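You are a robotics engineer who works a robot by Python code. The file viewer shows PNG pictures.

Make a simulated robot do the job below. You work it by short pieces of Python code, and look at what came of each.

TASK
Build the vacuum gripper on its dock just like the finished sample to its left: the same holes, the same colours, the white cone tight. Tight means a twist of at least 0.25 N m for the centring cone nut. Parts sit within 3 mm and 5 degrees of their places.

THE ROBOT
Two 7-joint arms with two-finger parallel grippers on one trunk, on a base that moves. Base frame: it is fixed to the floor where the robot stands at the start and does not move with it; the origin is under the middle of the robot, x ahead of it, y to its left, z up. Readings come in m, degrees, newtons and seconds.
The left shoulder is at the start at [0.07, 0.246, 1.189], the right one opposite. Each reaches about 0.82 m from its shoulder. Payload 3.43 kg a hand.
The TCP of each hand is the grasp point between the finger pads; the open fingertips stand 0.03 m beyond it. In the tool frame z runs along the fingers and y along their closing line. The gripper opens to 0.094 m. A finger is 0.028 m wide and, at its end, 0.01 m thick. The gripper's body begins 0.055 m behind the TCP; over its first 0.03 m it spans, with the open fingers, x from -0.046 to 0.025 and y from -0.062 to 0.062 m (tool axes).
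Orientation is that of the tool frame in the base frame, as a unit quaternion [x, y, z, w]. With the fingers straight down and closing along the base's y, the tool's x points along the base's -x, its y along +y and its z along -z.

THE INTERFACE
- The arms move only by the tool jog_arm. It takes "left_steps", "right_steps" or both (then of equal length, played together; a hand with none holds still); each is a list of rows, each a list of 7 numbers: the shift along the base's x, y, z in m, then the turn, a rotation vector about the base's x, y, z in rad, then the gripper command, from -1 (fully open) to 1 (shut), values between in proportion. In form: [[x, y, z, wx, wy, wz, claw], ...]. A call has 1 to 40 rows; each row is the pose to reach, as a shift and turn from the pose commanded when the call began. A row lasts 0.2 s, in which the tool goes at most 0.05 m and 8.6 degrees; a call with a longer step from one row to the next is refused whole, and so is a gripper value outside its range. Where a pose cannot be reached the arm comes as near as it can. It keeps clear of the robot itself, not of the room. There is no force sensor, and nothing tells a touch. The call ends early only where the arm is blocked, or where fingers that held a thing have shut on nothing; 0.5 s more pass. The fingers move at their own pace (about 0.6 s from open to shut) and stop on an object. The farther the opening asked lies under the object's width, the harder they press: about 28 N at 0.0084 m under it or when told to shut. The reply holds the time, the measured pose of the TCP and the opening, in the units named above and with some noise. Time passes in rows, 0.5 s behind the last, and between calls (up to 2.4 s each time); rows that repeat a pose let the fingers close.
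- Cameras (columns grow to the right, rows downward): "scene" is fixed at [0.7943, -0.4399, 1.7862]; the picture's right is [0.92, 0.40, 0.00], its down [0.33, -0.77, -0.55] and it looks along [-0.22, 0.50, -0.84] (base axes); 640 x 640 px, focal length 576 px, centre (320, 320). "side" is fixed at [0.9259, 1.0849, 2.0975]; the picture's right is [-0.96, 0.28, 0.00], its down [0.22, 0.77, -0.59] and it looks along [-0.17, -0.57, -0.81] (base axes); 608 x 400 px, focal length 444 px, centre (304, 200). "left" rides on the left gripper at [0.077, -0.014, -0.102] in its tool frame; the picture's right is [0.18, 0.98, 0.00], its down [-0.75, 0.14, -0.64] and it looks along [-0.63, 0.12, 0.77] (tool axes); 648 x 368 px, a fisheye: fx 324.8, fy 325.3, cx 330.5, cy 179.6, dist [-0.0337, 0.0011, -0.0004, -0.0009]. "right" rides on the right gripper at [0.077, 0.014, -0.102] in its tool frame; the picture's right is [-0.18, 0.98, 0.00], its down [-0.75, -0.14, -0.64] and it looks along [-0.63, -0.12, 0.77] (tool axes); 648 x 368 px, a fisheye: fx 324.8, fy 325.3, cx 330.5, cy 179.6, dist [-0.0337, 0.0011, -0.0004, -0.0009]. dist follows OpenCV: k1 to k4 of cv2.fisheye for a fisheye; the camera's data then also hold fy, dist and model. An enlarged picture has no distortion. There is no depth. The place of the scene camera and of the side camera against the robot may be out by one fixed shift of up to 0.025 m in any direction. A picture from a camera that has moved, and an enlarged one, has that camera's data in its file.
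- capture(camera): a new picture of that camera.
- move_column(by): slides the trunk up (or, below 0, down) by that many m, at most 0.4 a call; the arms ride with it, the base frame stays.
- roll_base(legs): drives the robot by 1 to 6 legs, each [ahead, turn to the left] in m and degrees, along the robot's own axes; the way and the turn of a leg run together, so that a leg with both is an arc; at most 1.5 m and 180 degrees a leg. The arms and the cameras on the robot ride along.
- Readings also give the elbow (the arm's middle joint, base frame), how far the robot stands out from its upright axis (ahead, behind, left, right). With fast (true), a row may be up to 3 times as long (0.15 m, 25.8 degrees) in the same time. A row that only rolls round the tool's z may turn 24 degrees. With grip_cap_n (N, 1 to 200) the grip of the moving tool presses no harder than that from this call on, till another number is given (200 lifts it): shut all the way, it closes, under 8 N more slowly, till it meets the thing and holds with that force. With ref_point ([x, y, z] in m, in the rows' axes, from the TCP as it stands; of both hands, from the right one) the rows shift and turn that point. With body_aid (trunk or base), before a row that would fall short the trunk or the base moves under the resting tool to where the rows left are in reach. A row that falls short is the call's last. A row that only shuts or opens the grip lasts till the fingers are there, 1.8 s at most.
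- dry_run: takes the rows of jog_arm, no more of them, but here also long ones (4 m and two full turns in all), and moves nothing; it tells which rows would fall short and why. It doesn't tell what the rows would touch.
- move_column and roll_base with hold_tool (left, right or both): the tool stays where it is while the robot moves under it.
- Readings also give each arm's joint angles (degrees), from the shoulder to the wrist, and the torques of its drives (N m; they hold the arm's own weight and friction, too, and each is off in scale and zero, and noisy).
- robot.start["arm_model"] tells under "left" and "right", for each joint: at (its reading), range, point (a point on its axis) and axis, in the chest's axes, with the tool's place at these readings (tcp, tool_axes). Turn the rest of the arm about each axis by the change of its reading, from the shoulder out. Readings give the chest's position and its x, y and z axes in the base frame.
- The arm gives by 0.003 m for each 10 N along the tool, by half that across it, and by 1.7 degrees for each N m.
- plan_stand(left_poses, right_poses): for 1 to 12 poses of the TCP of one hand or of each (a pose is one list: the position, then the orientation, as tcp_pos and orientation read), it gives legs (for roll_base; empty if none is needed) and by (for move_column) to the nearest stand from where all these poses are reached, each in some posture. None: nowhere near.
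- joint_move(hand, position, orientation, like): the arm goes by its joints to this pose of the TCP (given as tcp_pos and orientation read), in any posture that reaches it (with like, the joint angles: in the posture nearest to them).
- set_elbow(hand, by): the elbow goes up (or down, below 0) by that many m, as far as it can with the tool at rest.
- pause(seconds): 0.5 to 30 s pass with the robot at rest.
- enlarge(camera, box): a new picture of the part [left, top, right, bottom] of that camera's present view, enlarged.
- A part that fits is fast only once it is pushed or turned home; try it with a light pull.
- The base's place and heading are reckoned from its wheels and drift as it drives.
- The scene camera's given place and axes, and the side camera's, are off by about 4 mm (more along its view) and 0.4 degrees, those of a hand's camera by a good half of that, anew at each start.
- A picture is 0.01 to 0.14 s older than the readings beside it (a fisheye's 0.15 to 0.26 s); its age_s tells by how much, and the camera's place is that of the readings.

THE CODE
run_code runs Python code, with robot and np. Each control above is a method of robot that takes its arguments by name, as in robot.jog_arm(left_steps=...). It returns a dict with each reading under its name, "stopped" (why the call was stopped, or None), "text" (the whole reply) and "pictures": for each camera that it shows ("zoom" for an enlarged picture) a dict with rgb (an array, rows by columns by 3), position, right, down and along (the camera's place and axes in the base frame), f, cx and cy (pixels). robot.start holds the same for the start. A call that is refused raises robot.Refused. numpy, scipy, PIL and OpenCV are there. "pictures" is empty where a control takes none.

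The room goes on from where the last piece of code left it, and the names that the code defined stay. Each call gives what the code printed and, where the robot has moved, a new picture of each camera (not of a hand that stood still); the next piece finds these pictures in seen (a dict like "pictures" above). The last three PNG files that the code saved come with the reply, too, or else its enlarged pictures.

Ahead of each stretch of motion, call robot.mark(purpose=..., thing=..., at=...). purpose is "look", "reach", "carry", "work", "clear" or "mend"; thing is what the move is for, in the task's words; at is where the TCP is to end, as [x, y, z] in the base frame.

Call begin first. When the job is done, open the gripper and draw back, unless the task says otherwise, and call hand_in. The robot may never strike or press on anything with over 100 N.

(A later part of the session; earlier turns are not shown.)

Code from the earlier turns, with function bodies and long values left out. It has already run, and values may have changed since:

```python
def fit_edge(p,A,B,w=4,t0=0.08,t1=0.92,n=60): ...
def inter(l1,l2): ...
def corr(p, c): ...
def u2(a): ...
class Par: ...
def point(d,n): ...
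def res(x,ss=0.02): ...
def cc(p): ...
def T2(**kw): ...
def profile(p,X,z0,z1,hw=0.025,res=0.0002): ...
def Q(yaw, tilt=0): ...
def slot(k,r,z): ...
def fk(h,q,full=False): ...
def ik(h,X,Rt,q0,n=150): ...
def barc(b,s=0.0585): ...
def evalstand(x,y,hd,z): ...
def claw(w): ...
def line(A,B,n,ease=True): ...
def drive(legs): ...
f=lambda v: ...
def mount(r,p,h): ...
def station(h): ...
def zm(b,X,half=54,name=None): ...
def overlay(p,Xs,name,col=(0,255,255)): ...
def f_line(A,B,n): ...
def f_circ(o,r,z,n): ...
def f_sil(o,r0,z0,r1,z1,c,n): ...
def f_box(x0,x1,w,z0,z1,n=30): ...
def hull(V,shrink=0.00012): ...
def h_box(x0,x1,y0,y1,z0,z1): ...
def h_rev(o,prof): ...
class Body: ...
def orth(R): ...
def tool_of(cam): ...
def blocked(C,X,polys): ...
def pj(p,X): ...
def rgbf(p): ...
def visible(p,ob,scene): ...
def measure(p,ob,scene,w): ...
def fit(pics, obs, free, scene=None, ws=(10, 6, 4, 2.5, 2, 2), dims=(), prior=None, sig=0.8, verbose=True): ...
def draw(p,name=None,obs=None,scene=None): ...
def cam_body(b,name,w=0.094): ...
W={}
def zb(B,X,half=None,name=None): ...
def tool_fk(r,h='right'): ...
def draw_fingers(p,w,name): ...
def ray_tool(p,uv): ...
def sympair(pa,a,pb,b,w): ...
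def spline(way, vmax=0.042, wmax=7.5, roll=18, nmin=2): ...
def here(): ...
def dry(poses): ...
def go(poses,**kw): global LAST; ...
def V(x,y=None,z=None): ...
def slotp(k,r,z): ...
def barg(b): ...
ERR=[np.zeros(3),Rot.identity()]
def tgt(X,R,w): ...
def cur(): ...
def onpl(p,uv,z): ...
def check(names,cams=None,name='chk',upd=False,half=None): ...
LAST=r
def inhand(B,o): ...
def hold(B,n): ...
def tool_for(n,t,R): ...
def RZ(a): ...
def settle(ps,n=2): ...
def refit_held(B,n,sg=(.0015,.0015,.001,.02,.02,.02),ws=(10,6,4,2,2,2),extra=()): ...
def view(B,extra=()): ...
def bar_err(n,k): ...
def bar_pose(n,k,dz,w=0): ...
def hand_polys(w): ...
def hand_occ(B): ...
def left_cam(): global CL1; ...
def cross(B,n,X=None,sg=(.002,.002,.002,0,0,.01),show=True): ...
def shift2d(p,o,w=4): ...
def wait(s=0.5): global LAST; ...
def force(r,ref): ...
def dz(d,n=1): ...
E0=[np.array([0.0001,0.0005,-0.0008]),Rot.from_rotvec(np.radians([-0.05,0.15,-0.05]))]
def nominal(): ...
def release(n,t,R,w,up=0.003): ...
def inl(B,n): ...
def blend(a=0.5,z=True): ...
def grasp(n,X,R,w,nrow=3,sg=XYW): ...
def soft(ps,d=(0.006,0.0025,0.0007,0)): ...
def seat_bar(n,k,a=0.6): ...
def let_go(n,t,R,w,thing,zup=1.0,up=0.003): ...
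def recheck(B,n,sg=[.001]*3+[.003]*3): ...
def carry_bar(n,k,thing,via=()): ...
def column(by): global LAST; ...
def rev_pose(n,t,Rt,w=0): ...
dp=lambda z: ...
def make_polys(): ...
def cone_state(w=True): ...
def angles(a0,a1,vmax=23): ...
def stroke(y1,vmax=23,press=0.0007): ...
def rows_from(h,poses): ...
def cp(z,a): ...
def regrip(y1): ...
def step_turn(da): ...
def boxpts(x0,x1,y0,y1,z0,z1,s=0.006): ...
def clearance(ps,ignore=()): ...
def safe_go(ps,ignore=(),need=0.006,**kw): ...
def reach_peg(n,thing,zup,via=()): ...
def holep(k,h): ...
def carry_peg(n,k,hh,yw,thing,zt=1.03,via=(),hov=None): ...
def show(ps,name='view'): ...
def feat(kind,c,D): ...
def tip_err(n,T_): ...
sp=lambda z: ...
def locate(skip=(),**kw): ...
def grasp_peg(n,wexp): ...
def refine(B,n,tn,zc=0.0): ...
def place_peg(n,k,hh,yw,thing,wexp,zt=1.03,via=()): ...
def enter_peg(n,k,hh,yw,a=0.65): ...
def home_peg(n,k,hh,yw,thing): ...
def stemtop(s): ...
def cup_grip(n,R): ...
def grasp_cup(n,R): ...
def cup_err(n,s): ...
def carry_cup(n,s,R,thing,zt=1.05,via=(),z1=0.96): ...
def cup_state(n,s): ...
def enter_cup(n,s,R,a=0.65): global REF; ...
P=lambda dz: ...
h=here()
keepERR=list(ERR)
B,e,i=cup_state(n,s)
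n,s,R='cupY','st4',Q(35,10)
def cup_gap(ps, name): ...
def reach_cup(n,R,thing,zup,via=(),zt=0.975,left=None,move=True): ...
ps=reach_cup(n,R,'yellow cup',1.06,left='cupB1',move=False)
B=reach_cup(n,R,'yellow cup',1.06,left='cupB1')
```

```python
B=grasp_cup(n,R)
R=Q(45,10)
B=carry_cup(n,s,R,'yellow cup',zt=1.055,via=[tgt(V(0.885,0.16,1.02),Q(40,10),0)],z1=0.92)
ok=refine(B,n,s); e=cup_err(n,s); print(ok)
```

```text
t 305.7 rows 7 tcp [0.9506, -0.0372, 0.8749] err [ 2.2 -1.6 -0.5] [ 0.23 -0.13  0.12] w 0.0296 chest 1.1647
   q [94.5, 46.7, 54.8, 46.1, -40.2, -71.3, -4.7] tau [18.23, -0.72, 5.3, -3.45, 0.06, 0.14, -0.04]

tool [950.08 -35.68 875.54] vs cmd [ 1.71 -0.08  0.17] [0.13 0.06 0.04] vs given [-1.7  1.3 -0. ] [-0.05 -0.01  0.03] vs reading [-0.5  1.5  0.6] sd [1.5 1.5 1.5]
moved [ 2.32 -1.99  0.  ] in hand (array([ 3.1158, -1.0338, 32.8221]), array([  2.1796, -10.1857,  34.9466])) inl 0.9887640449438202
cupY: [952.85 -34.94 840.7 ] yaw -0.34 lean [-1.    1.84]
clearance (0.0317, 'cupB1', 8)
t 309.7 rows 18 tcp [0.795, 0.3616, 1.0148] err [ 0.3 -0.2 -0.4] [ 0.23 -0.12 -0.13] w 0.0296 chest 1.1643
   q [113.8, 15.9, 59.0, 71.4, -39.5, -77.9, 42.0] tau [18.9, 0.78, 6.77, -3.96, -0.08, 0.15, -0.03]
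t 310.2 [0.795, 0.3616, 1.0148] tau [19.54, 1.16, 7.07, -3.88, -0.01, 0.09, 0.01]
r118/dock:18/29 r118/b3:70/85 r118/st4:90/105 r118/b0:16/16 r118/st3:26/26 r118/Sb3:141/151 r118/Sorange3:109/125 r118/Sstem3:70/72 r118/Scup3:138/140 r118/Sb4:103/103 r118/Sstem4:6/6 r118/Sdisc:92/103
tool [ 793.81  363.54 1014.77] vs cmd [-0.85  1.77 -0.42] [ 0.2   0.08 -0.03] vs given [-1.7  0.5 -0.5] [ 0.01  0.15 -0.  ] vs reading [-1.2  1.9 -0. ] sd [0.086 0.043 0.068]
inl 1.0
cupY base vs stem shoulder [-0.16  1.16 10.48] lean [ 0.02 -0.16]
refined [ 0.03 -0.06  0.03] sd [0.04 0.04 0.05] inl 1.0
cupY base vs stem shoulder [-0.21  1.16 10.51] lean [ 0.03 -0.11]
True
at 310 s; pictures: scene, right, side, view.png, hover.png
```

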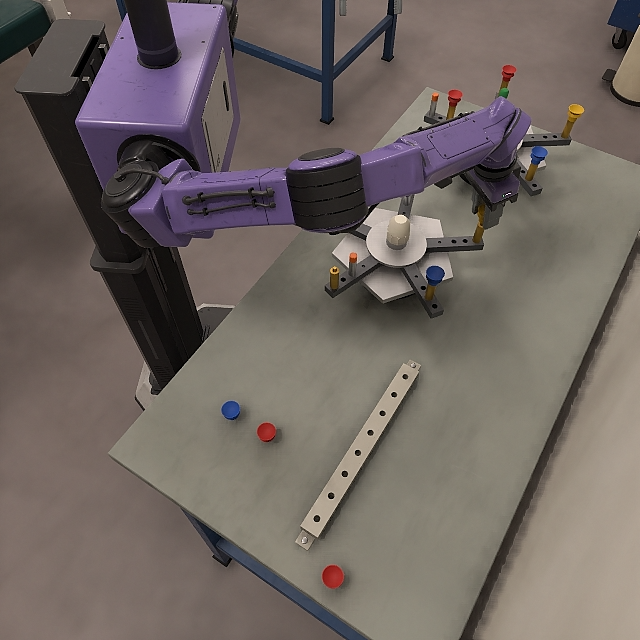

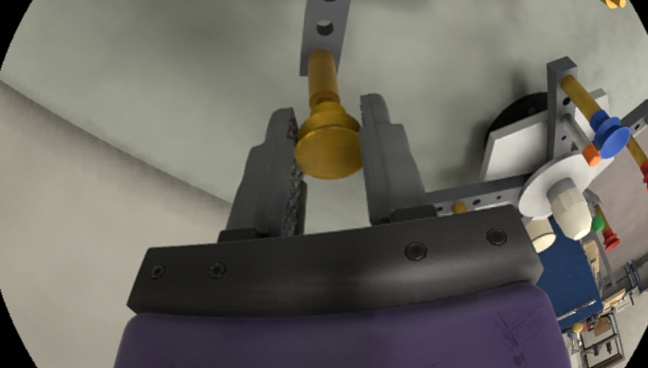

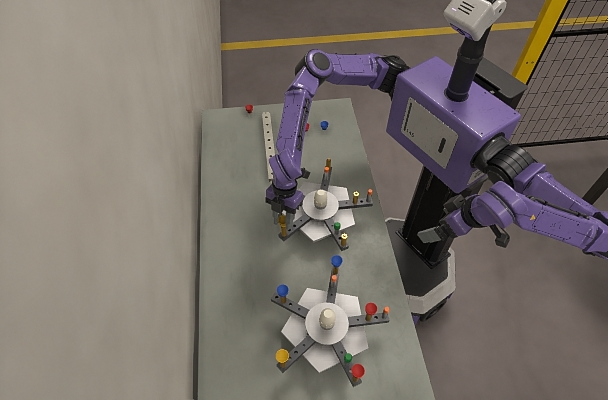

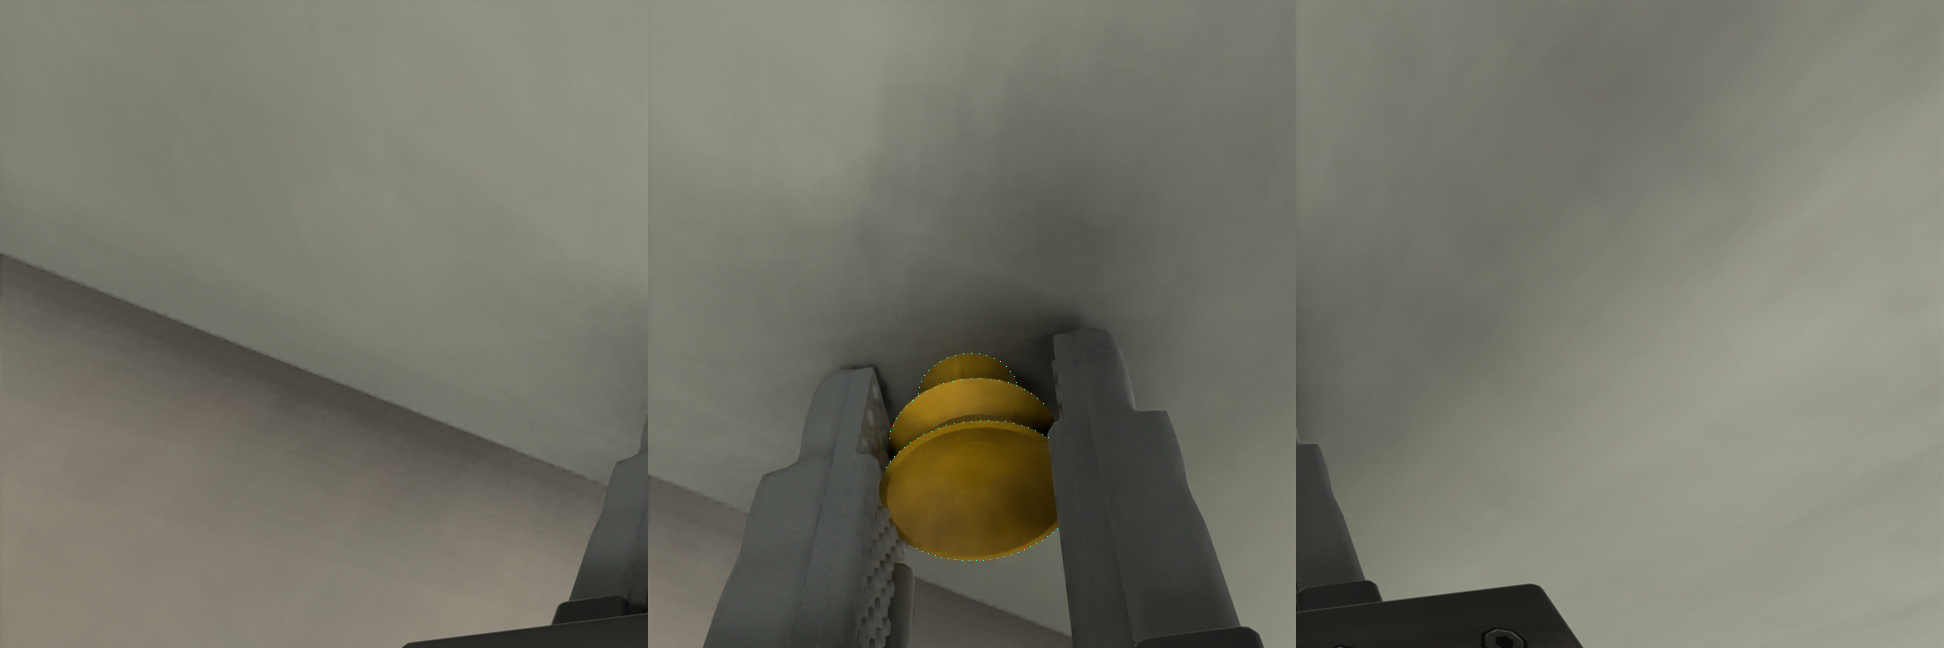

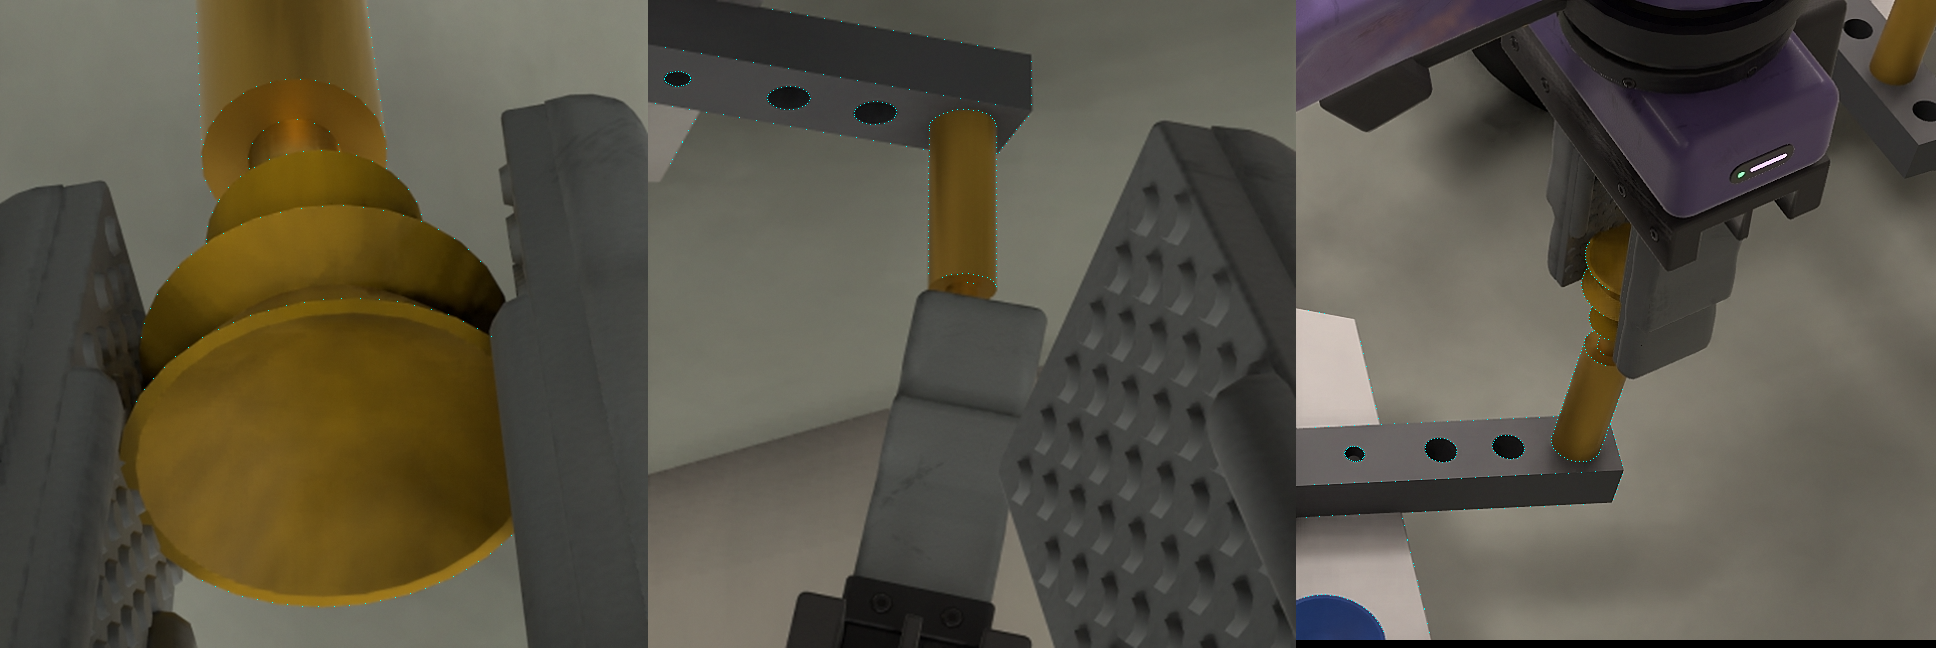

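```python
def press_cup(n,s,R,thing,d=0.005):
    robot.mark(purpose='work',thing=thing+': press home',at=list(rev_pose(n,stemtop(s),R)[0]))
    go(line(here(),rev_pose(n,stemtop(s)+[0,0,-d],R),3)); B,e,i=cup_state(n,s); view(B); return abs(e[2])<0.5 and i>0.6
ok=enter_cup(n,s,R); print(ok)
if ok: ok=press_cup(n,s,R,'yellow cup'); print('home',ok)
```

```text
t 311.4 rows 5 tcp [0.7953, 0.3625, 1.0091] err [0.5 1.5 1.1] [ 0.28 -0.1  -0.18] w 0.0296 chest 1.1643
   q [113.3, 15.8, 58.7, 71.4, -39.9, -77.1, 41.6] tau [18.76, 0.47, 6.93, -3.52, -0.09, 0.17, -0.02]
r119/dock:18/29 r119/b3:74/88 r119/st4:59/92 r119/b0:17/17 r119/st3:22/22 r119/Sb3:145/151 r119/Sorange3:109/125 r119/Sstem3:68/72 r119/Scup3:126/131 r119/Sb4:60/61 r119/Sstem4:4/4 r119/Sdisc:84/93
tool [ 794.61  362.97 1009.54] vs cmd [-0.2   1.93  1.55] [ 0.26  0.14 -0.09] vs given [-2.  -0.3 -0.4] [0.07 0.05 0.12] vs reading [-0.7  0.5  0.4] sd [0.094 0.048 0.076]
cupY base vs stem shoulder [0.54 0.62 5.31] lean [ 0.06 -0.11]
F [ 0.4 -0.7  0.9] inl 0.98
True
t 312.3 rows 3 tcp [0.7948, 0.3607, 1.0038] err [-0.  -0.3  4.3] [ 0.27 -0.34 -0.31] w 0.0296 chest 1.164
   q [113.0, 15.8, 58.2, 71.6, -40.4, -76.2, 41.5] tau [13.93, -0.09, 3.94, -1.69, 0.13, 0.14, -0.04]
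r120/dock:19/31 r120/b3:87/96 r120/st4:60/68 r120/b0:18/18 r120/st3:21/21 r120/Sb3:146/151 r120/Sorange3:111/125 r120/Sstem3:70/72 r120/Scup3:114/118 r120/Sb4:34/37 r120/Sdisc:77/84
tool [ 793.93  362.52 1004.36] vs cmd [-0.89  1.48  4.87] [ 0.22  0.06 -0.1 ] vs given [-0.6  1.  -0.4] [0.   0.27 0.06] vs reading [-0.9  1.8  0.6] sd [0.097 0.046 0.075]
cupY base vs stem shoulder [-0.1   0.15  0.13] lean [-0.02 -0.07]
F [ 0.5 -0.5  9.8] inl 1.0
home True
at 312 s; pictures: scene, right, side, view.png
```

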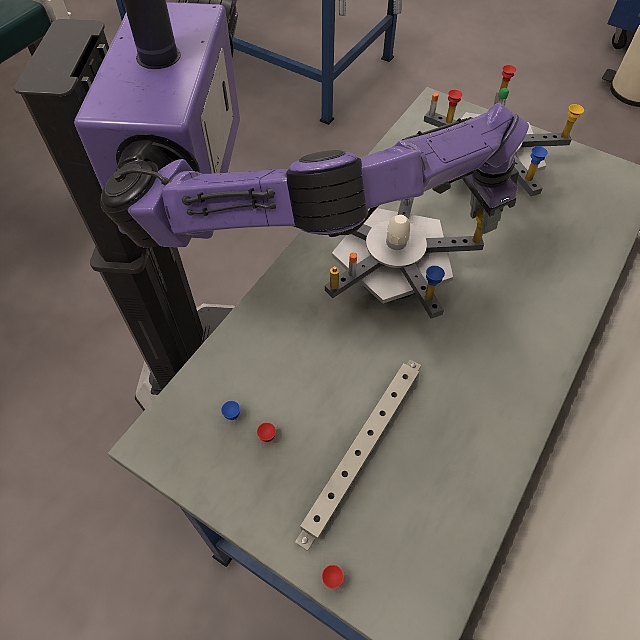

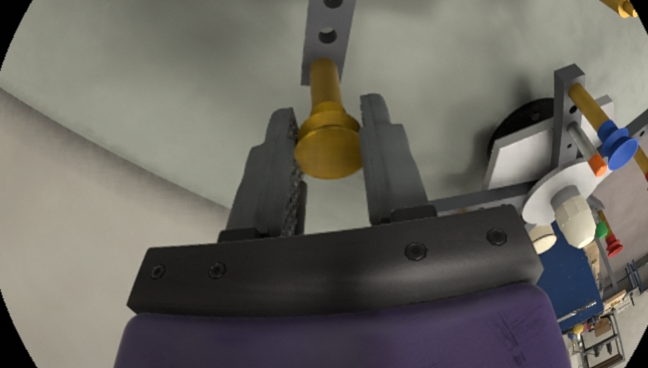

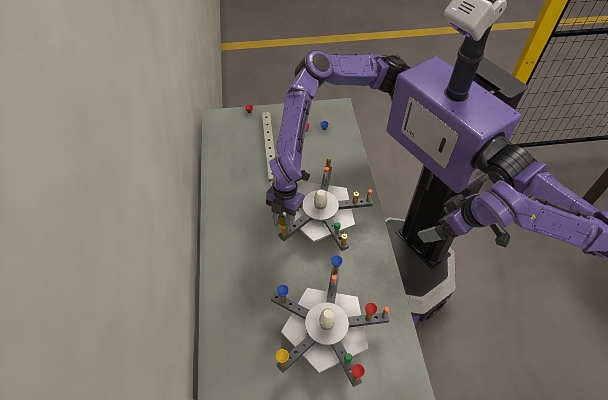

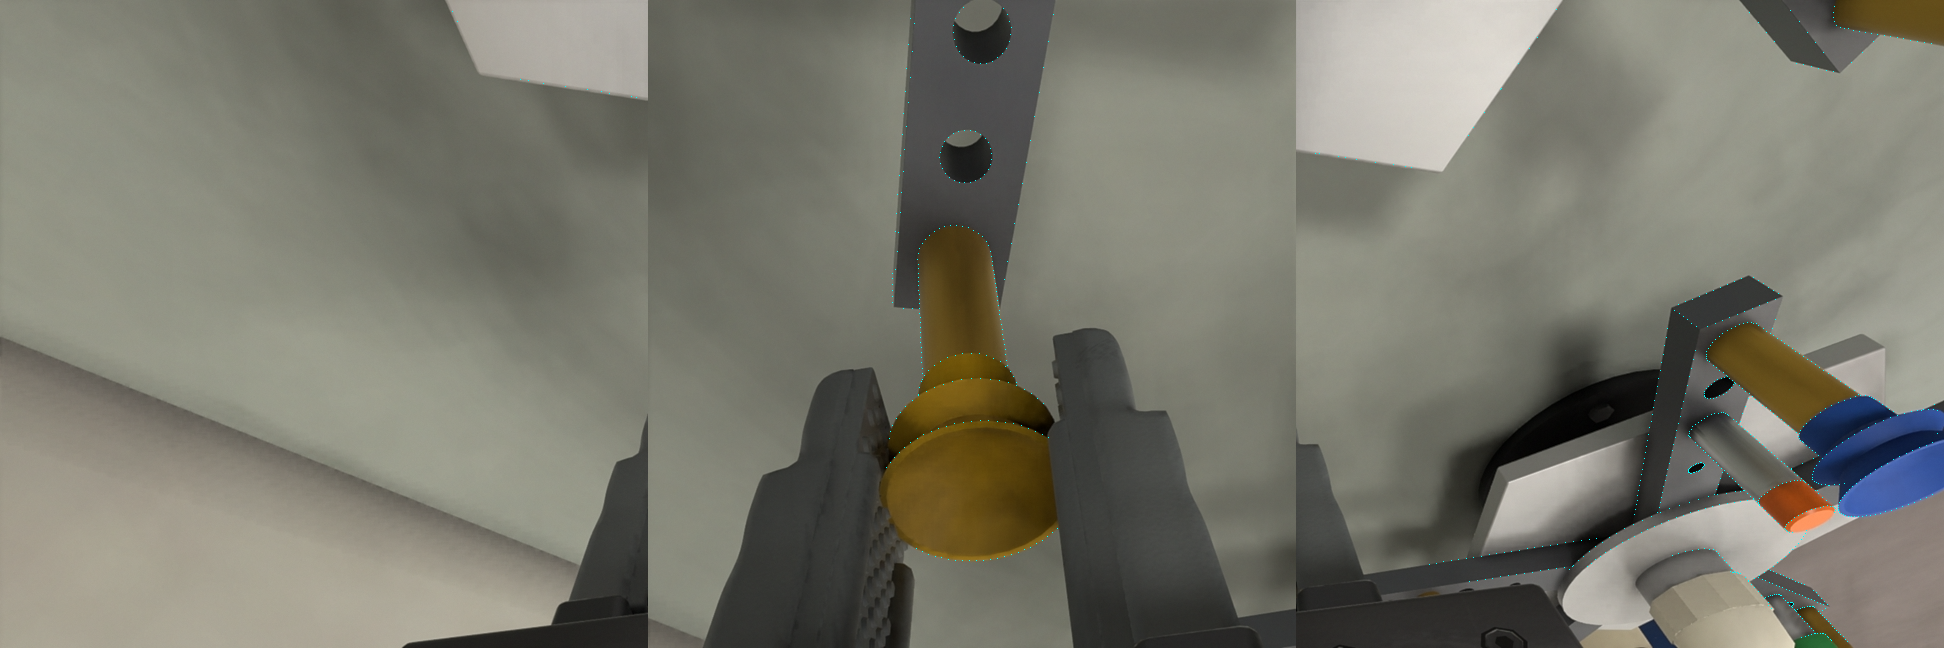

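```python
let_go('cupY',stemtop('st4'),np.eye(3),.05,'yellow cup',zup=1.065,up=0.005)
n,s,R='cupR1','st3',Q(35)
B=reach_cup(n,R,'first red cup',1.065,via=[tgt(V(0.795,0.11,1.06),Q(41,6),.05)],left='cupY')
view(B)
```

```text
t 313.3 rows 3 tcp [0.7957, 0.3601, 1.0035] err [ 0.9 -0.9 -1. ] [ 0.04  0.19 -0.22] w 0.0503 chest 1.1649
   q [113.0, 15.7, 58.2, 71.4, -39.8, -76.7, 41.4] tau [19.39, 1.29, 6.95, -3.92, 0.02, 0.1, -0.03]
gap to cupY 0.0086
clearance (0.014, 'cupR1', 19)
t 317.8 rows 20 tcp [0.7682, -0.2955, 0.9115] err [1.8 0.1 0.9] [ 0.01  0.17 -0.14] w 0.0503 chest 1.1646
   q [143.3, 97.5, 33.6, 74.2, -62.8, -103.0, -4.0] tau [7.23, -13.27, 8.59, 0.89, -0.08, 0.02, 0.06]
r121/rack:86/126 r121/cupR1:99/111
tool [ 768.33 -293.84  912.53] vs cmd [1.97 1.72 1.93] [ 0.16 -0.02  0.04] vs given [-0.5 -0.4  0.7] [ 0.19 -0.19  0.1 ] vs reading [0.1 1.7 1. ] sd [0.446 0.254 0.222]
inl 0.9545454545454546
at 318 s; pictures: scene, right, side, view.png
```

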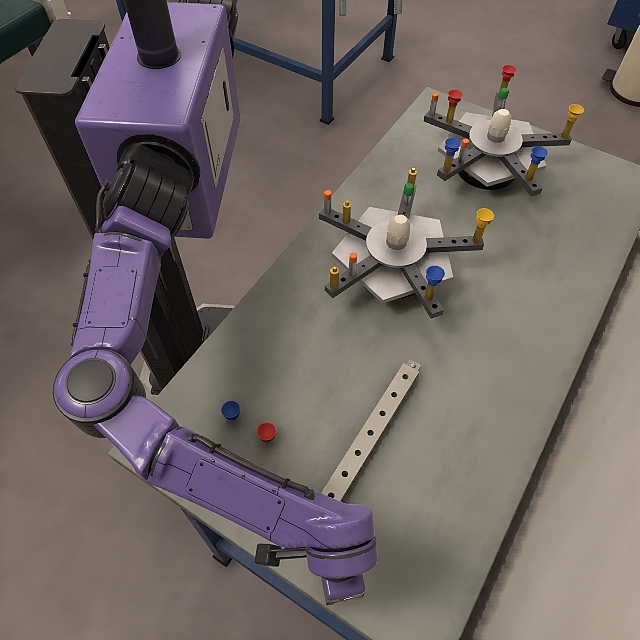

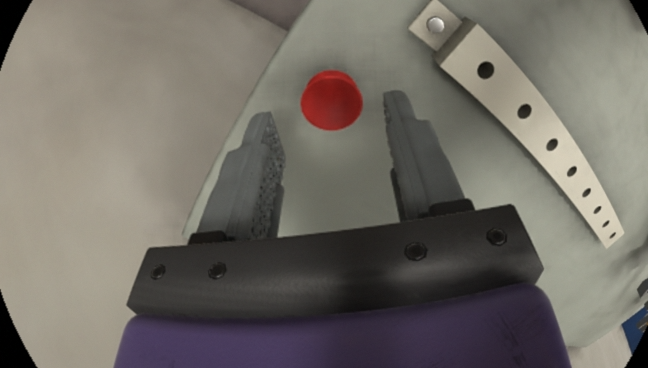

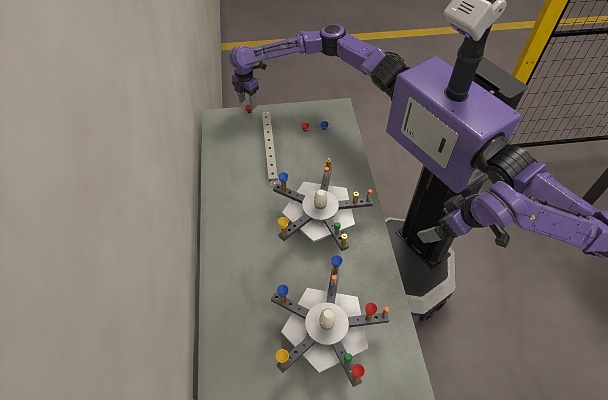

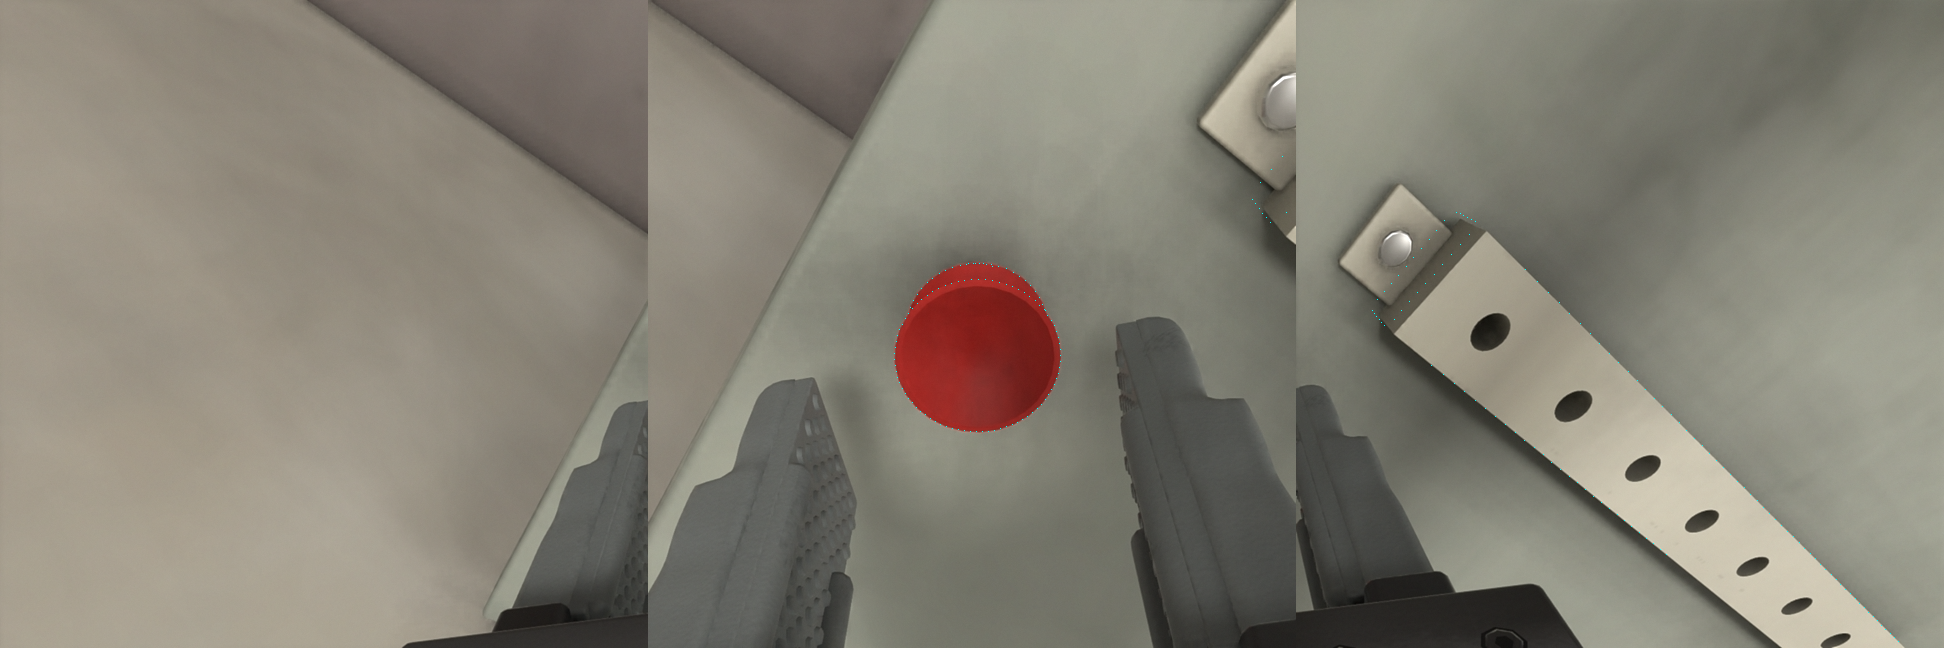

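```python
B=grasp_cup(n,R)
R=Q(80)
B=carry_cup(n,s,R,'first red cup',zt=1.06,via=[tgt(V(0.70,0.11,1.06),Q(60),0)],z1=0.92)
ok=refine(B,n,s); e=cup_err(n,s); print(ok)
```

```text
t 319.7 rows 7 tcp [0.7661, -0.2961, 0.875] err [ 0.5 -0.2 -0.6] [ 0.05  0.14 -0.14] w 0.0302 chest 1.1646
   q [141.4, 95.6, 27.3, 72.8, -63.1, -93.0, -8.6] tau [7.37, -13.86, 8.1, 0.42, 0.01, -0.16, 0.07]
r122/rack:76/85
tool [ 765.71 -297.34  875.4 ] vs cmd [ 0.16 -1.47 -0.2 ] [-0.1   0.23 -0.17] vs given [-1.6 -1.8 -1.1] [-0.12  0.09 -0.04] vs reading [-0.4 -1.2  0.4] sd [0.502 0.354 0.448]
moved [-1.02 -2.71  0.  ] in hand (array([ 0.9878,  0.2306, 34.0941]), array([-0.696 ,  0.0588, 35.1252])) inl 0.9642857142857143
cupR1: [ 764.63 -297.57  840.7 ] yaw -0.35 lean [ 0.71 -0.57]
clearance (0.0197, 'rack', 1)
t 325.5 rows 26 tcp [0.6345, 0.4512, 1.016] err [ 1.2  1.7 -0.3] [ 0.15 -0.08 -0.01] w 0.0302 chest 1.1649
   q [114.8, -0.2, 66.6, 76.4, -33.5, -90.1, 32.7] tau [17.14, 3.45, 6.87, -3.71, 0.06, -0.09, -0.02]
t 326.0 [0.6345, 0.4514, 1.016] tau [16.92, 3.03, 6.91, -3.88, -0.02, -0.05, -0.01]
r123/b0:98/111 r123/b3:156/164 r123/dock:40/45 r123/disc:29/34 r123/cupY:102/103 r123/green:127/148 r123/st4:71/72 r123/Sb4:17/17 r123/st3:97/100 r123/Sb3:10/12 r123/Sstem3:21/21
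tool [ 632.89  451.87 1015.74] vs cmd [-0.43  2.36 -0.58] [-0.13  0.01 -0.02] vs given [-1.  -0.2 -0.8] [-0.06 -0.04 -0.03] vs reading [-1.6  0.5 -0.3] sd [0.064 0.069 0.065]
inl 0.9523809523809523
cupR1 base vs stem shoulder [ 0.29  1.55 10.33] lean [-0.05  0.18]
refined [-0.1  -0.08  0.3 ] sd [0.03 0.03 0.03] inl 0.96
cupR1 base vs stem shoulder [ 0.19  1.48 10.63] lean [0.09 0.19]
True
at 326 s; pictures: scene, right, side, view.png, hover.png
```

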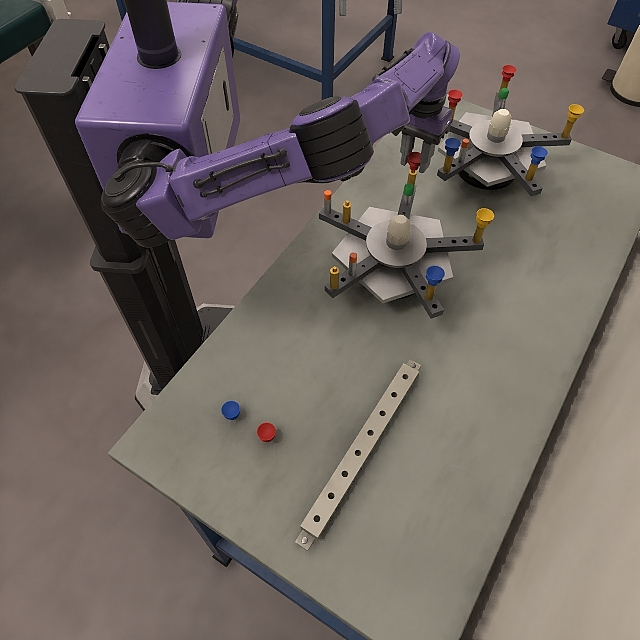

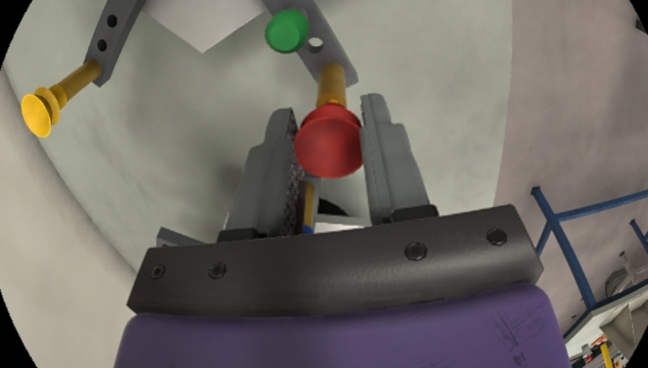

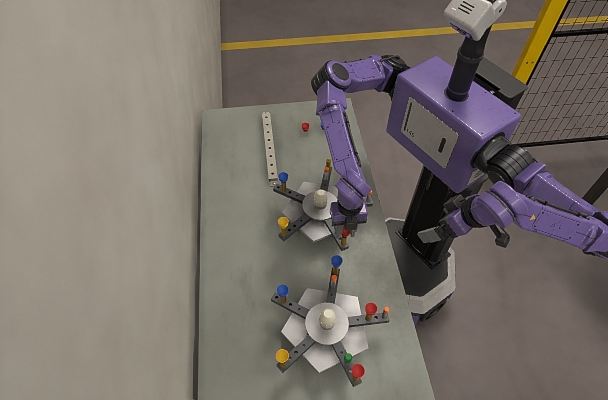

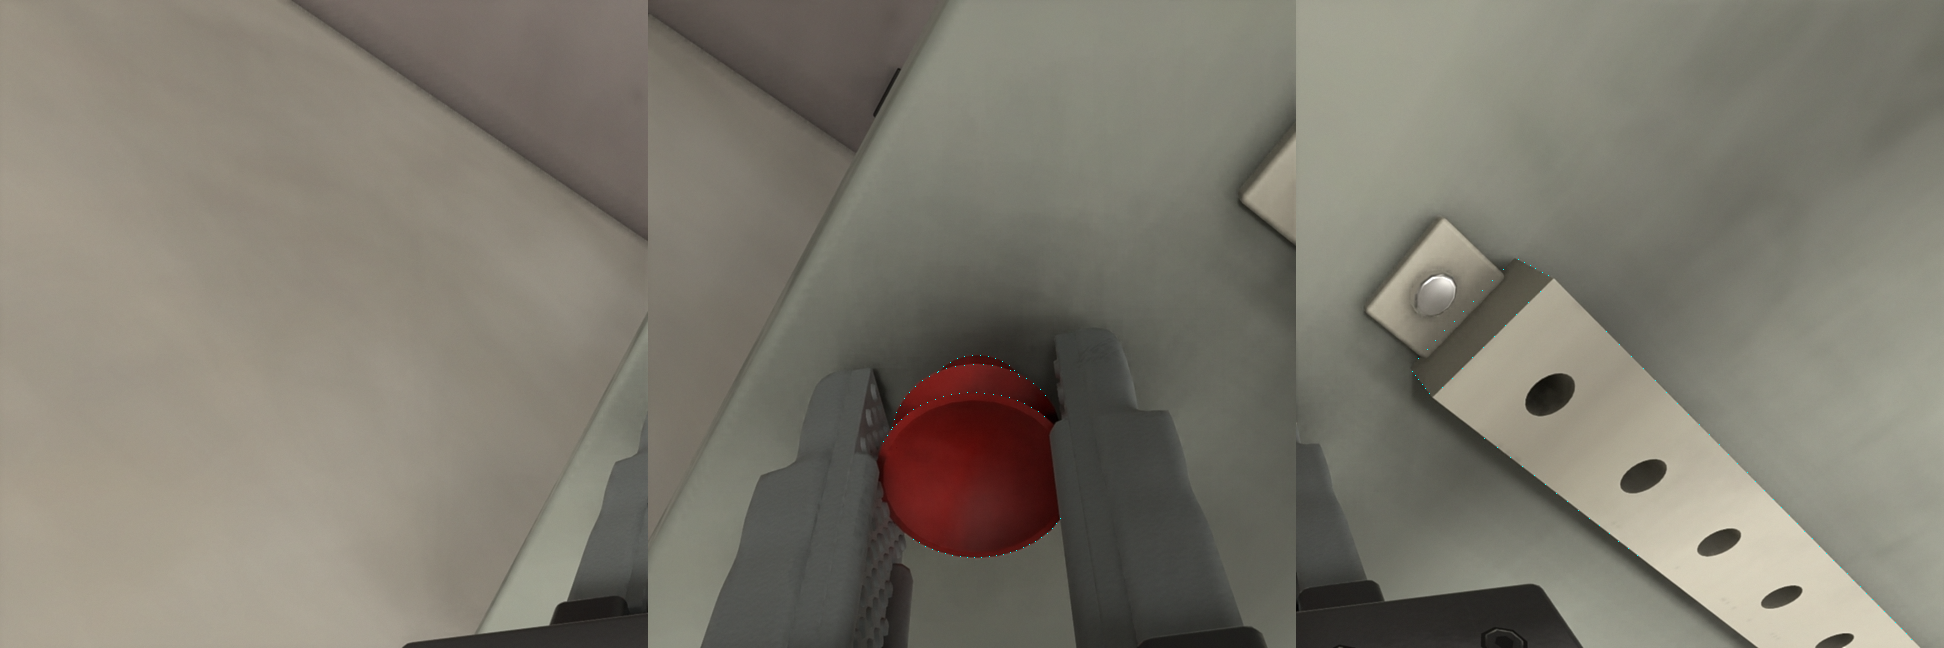

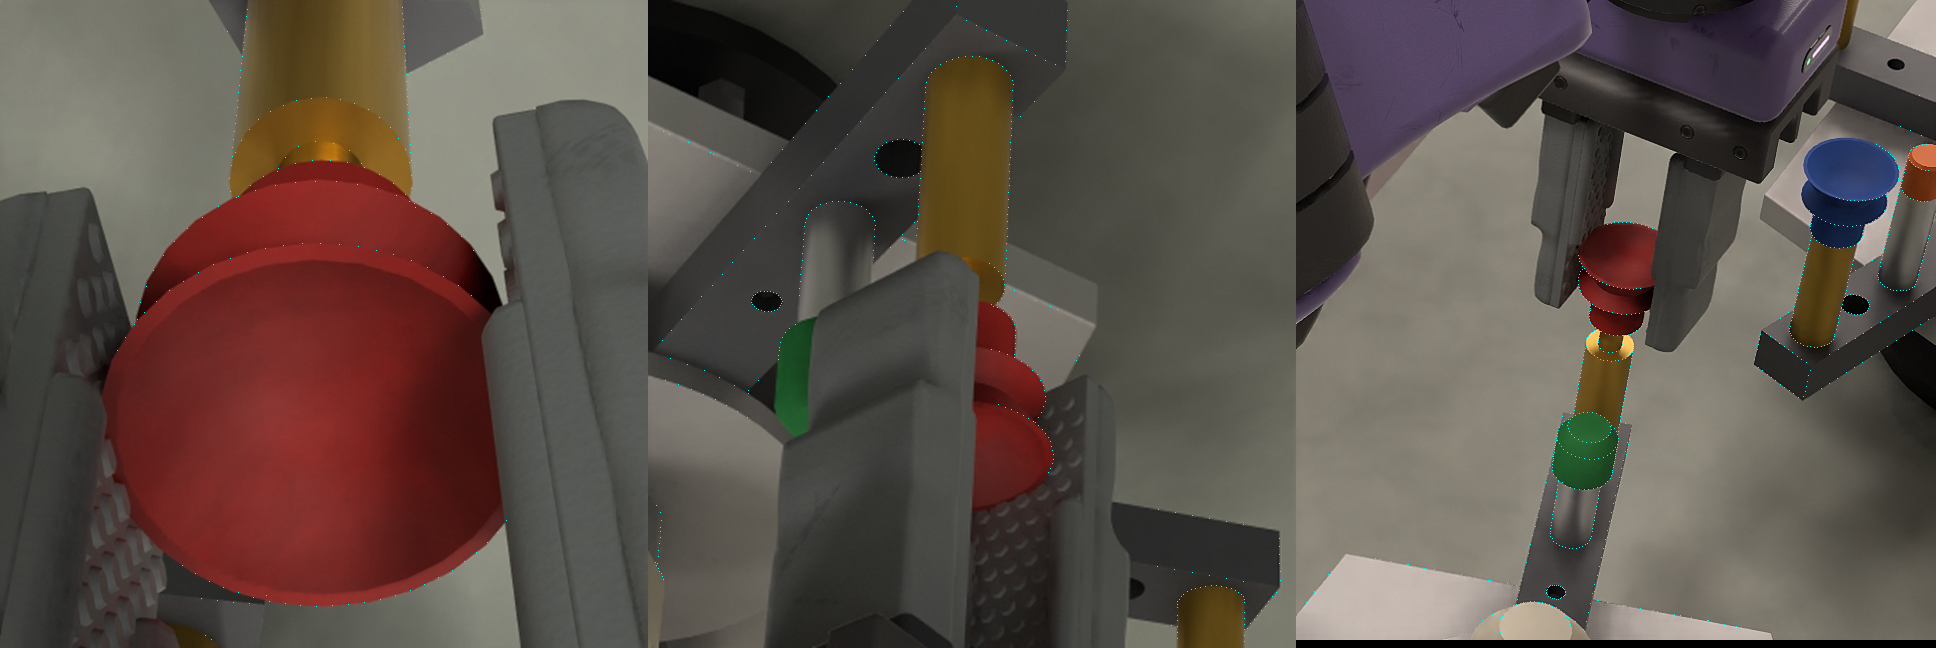

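```python
ok=enter_cup(n,s,R); print(ok)
if ok: ok=press_cup(n,s,R,'first red cup'); print('home',ok)
```

```text
t 327.2 rows 5 tcp [0.6332, 0.4482, 1.0095] err [ 0.  -0.3  0.5] [-0.14  0.04 -0.06] w 0.0302 chest 1.1649
   q [114.5, 0.0, 66.1, 77.1, -34.4, -89.0, 32.6] tau [16.53, 2.78, 7.04, -3.9, -0.04, 0.03, -0.04]
r124/b0:110/119 r124/b3:153/164 r124/dock:44/46 r124/disc:32/35 r124/cupY:95/96 r124/green:137/159 r124/st4:72/72 r124/Sb4:11/11 r124/st3:63/81 r124/Sb3:12/13 r124/Sstem3:16/16
tool [ 632.23  450.09 1009.19] vs cmd [-0.93  1.6   0.19] [-0.29  0.11 -0.07] vs given [-2.3 -0.1  0.1] [-0.01  0.03 -0.01] vs reading [-1.   1.9 -0.3] sd [0.062 0.067 0.065]
cupR1 base vs stem shoulder [-0.44 -0.31  3.98] lean [0.07 0.23]
F [-0.2 -1.7  1.3] inl 0.95
True
t 328.0 rows 3 tcp [0.633, 0.449, 1.0058] err [-0.2  0.5  5.3] [-0.17 -0.28 -0.13] w 0.0302 chest 1.1651
   q [114.3, -0.2, 65.7, 77.3, -35.0, -88.2, 32.6] tau [13.44, 1.52, 4.85, -1.33, 0.42, 0.17, 0.07]
r125/b0:110/124 r125/b3:155/164 r125/dock:41/43 r125/disc:32/34 r125/cupY:88/89 r125/green:144/166 r125/st4:72/72 r125/Sb4:7/7 r125/st3:8/63 r125/Sb3:8/17 r125/Sstem3:11/14
tool [ 632.2   450.24 1005.1 ] vs cmd [-0.96  1.75  4.6 ] [-0.24 -0.04 -0.09] vs given [-0.9 -0.2  0.2] [-0.06  0.07  0.01] vs reading [-0.8  1.2 -0.7] sd [0.061 0.066 0.069]
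cupR1 base vs stem shoulder [-0.39 -0.13 -0.11] lean [-0.08  0.18]
F [2.5 1.1 7.7] inl 0.96
home True
at 328 s; pictures: scene, right, side, view.png
```

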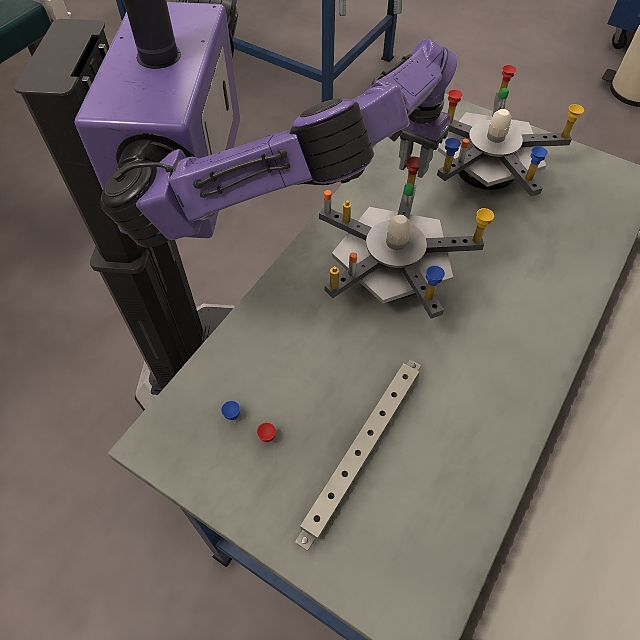

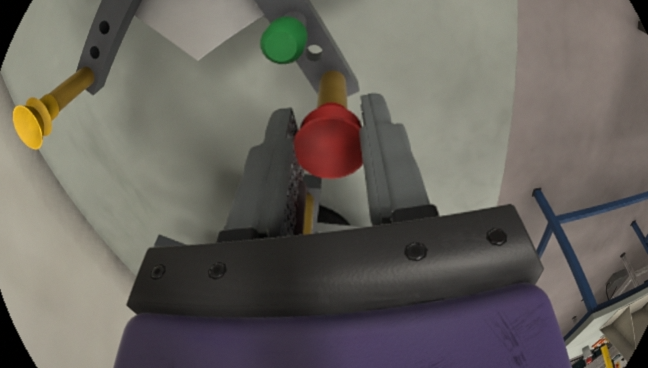

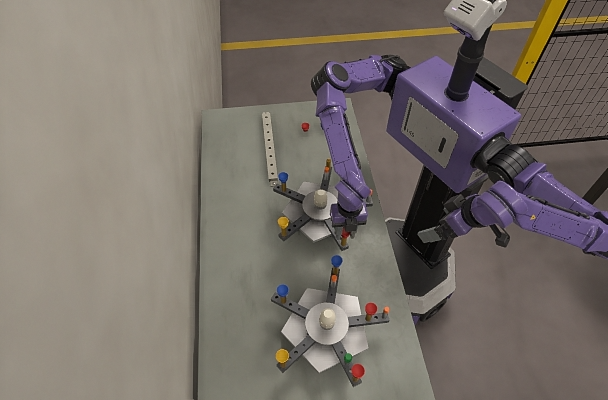

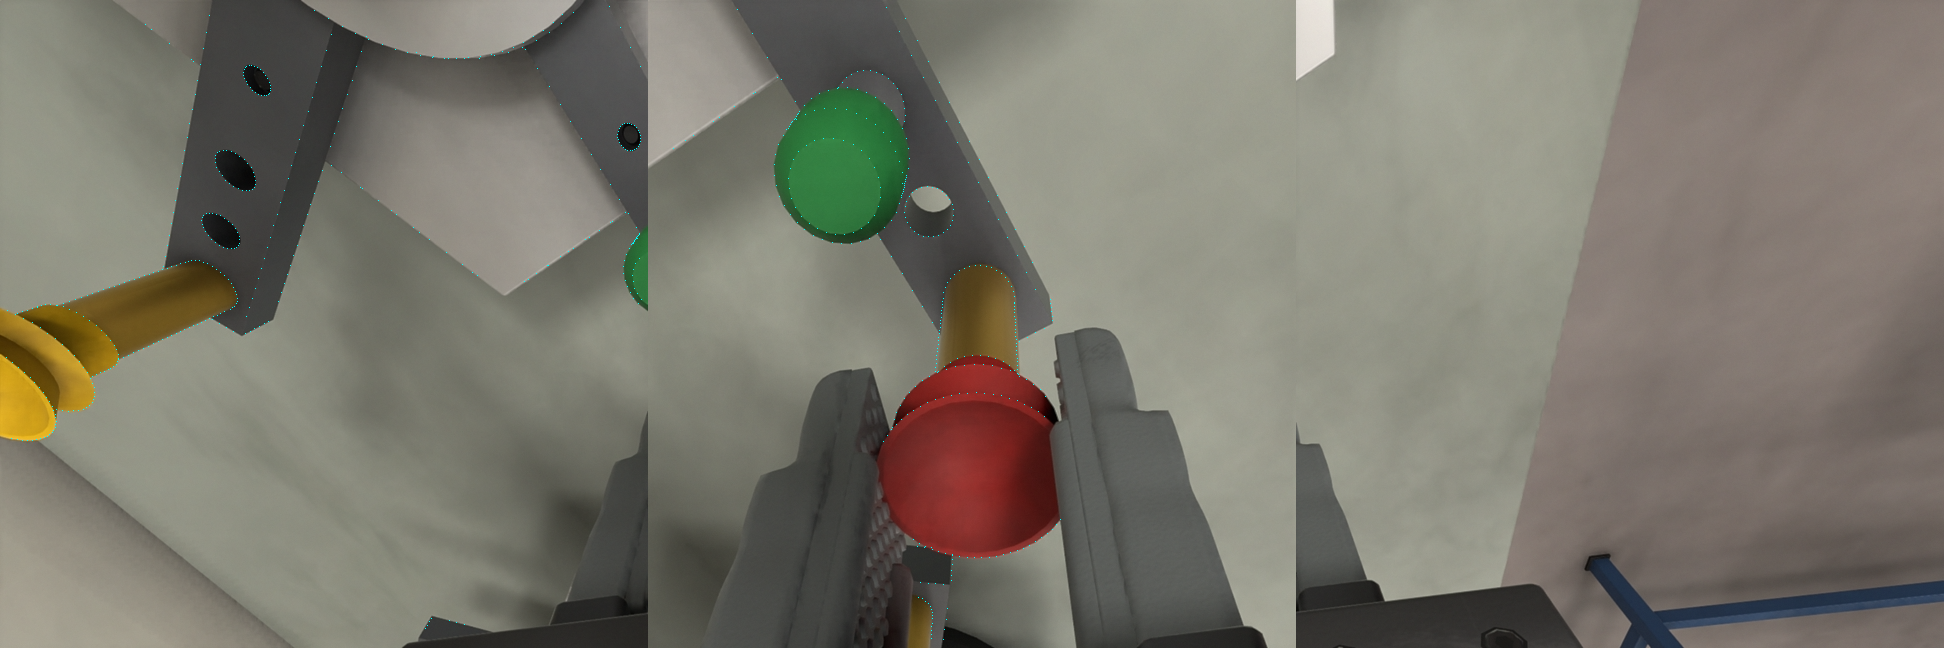

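```python
h=here(); keepERR=list(ERR); nominal()
def sh(way,dz): return [(p[0]-[0,0,dz],p[1],p[2]) for p in way]
gR=cup_grip('cupR0',Q(20)); gB=cup_grip('cupB0',Q(20))
eR=stemtop('st2')+[0,0,.034]; eB=stemtop('st0')+[0,0,.034]
for dz in (0,0.06,0.09):
  for yR,yB in ((20,20),(0,0)):
    way=[(V(h[0],max(1.065,1.005+dz)),h[1],0.),tgt(V(0.645,0.10,1.06),Q(45),.05),tgt(V(0.635,-0.03,1.01),Q(yR+10),.05),tgt(V(gR,.94),Q(yR),.05),tgt(gR,Q(yR),.05),
         tgt(V(gR,.92),Q(yR),0),tgt(V(0.635,-0.02,1.01),Q(yR),0),tgt(V(0.62,0.11,1.055),Q(20),0),tgt(V(eR,1.055),Q(20),0),tgt(eR,Q(20),0),tgt(V(eR,1.065),Q(20),0),
         tgt(V(0.62,0.11,1.055),Q(20),0),tgt(V(0.625,-0.02,1.0),Q(yB),0),tgt(V(gB+[0.015,-0.015,0],.93),Q(yB),0),tgt(gB+[0,0,.035],Q(yB),0),tgt(gB,Q(yB),0),
         tgt(V(gB+[0.01,0,0],.91),Q(yB),0),tgt(V(0.62,-0.02,1.0),Q(30),0),tgt(V(0.615,0.08,1.05),Q(45),0),tgt(V(eB,1.05),Q(55),0),tgt(eB,Q(55),0)]
    print(dz,yR,dry(sh(way,dz))[:700])
ERR[:]=keepERR
```

```text
0 20 right hand would fall short: row 14, 15, 16, 17, 18 (row 14: joint 4 at its end (1 is at the shoulder); short by 0.077 m and 0.0 degrees; another posture of the arm reaches the last pose; with body_aid the robot looks for a place from which the rows are in reach)
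0 0 right hand would fall short: row 14, 15, 16, 17, 18 (row 14: joint 4 at its end (1 is at the shoulder); short by 0.083 m and 0.0 degrees; another posture of the arm reaches the last pose; with body_aid the robot looks for a place from which the rows are in reach)
0.06 20 right hand would fall short: row 15 (row 15: joint 4 at its end (1 is at the shoulder); short by 0.01 m and 0.0 degrees; another posture of the arm reaches the last pose; with body_aid the robot looks for a place from which the rows are in reach)
0.06 0 right hand would fall short: row 15 (row 15: joint 4 at its end (1 is at the shoulder); short by 0.01 m and 0.0 degrees; another posture of the arm reaches the last pose; with body_aid the robot looks for a place from which the rows are in reach)
0.09 20 every row is in reach
0.09 0 every row is in reach
at 328 s; pictures: scene, side
```

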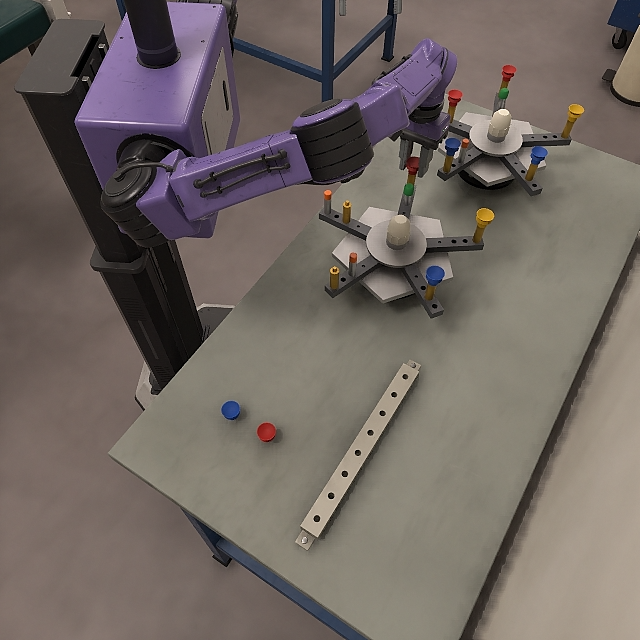

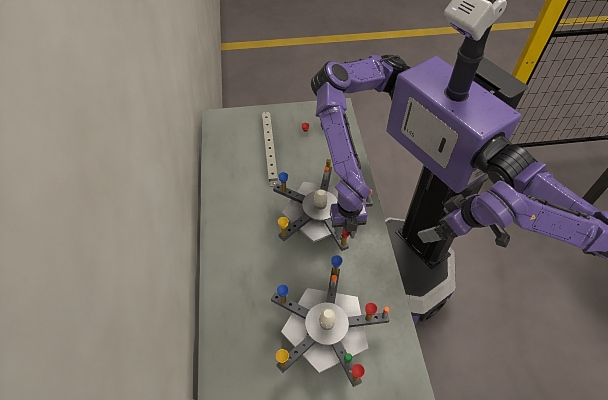

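```python
let_go('cupR1',stemtop('st3'),np.eye(3),.05,'first red cup',zup=1.095,up=0.005)
column(0.09)
n,s,R='cupR0','st2',Q(20)
B=reach_cup(n,R,'second red cup',None,via=[tgt(V(0.648,0.10,1.055),Q(45),.05),tgt(V(0.63,-0.03,1.01),Q(30),.05)],zt=0.95,left='cupR1')
view(B)
```

```text
t 328.9 rows 3 tcp [0.6325, 0.4477, 1.0048] err [-0.7 -0.8 -0.7] [-0.38  0.14 -0.06] w 0.0504 chest 1.1649
   q [114.3, -0.1, 65.6, 77.2, -34.5, -88.4, 32.4] tau [17.55, 2.94, 7.11, -4.09, 0.07, -0.11, -0.03]
column None 330.6 0.09189999999999987 [0.6336, 0.4482, 1.0947] [ 0.4 -0.3 -0.8] [-0.835, 0.005]
gap to cupR1 0.0634
clearance (0.014, 'cupR0', 16)
t 334.6 rows 17 tcp [0.5777, -0.1288, 0.9091] err [-0.7  1.9 -1.5] [-0.05 -0.08  0.09] w 0.0504 chest 1.2533
   q [119.8, 134.2, 42.5, 130.4, -89.6, -103.1, 36.8] tau [0.95, -4.69, 6.35, 4.02, -0.1, -0.03, -0.04]
r126/rack:1/18 r126/cupB0:52/61 r126/cupR0:107/114
tool [ 577.35 -127.53  910.1 ] vs cmd [-1.    3.19 -0.5 ] [-0.11 -0.12 -0.01] vs given [-1.3  2.1  0.2] [ 0.02 -0.08 -0.  ] vs reading [-0.3  1.3  1. ] sd [0.344 0.509 0.208]
inl 0.9646017699115044
at 335 s; pictures: scene, right, left, side, view.png
```

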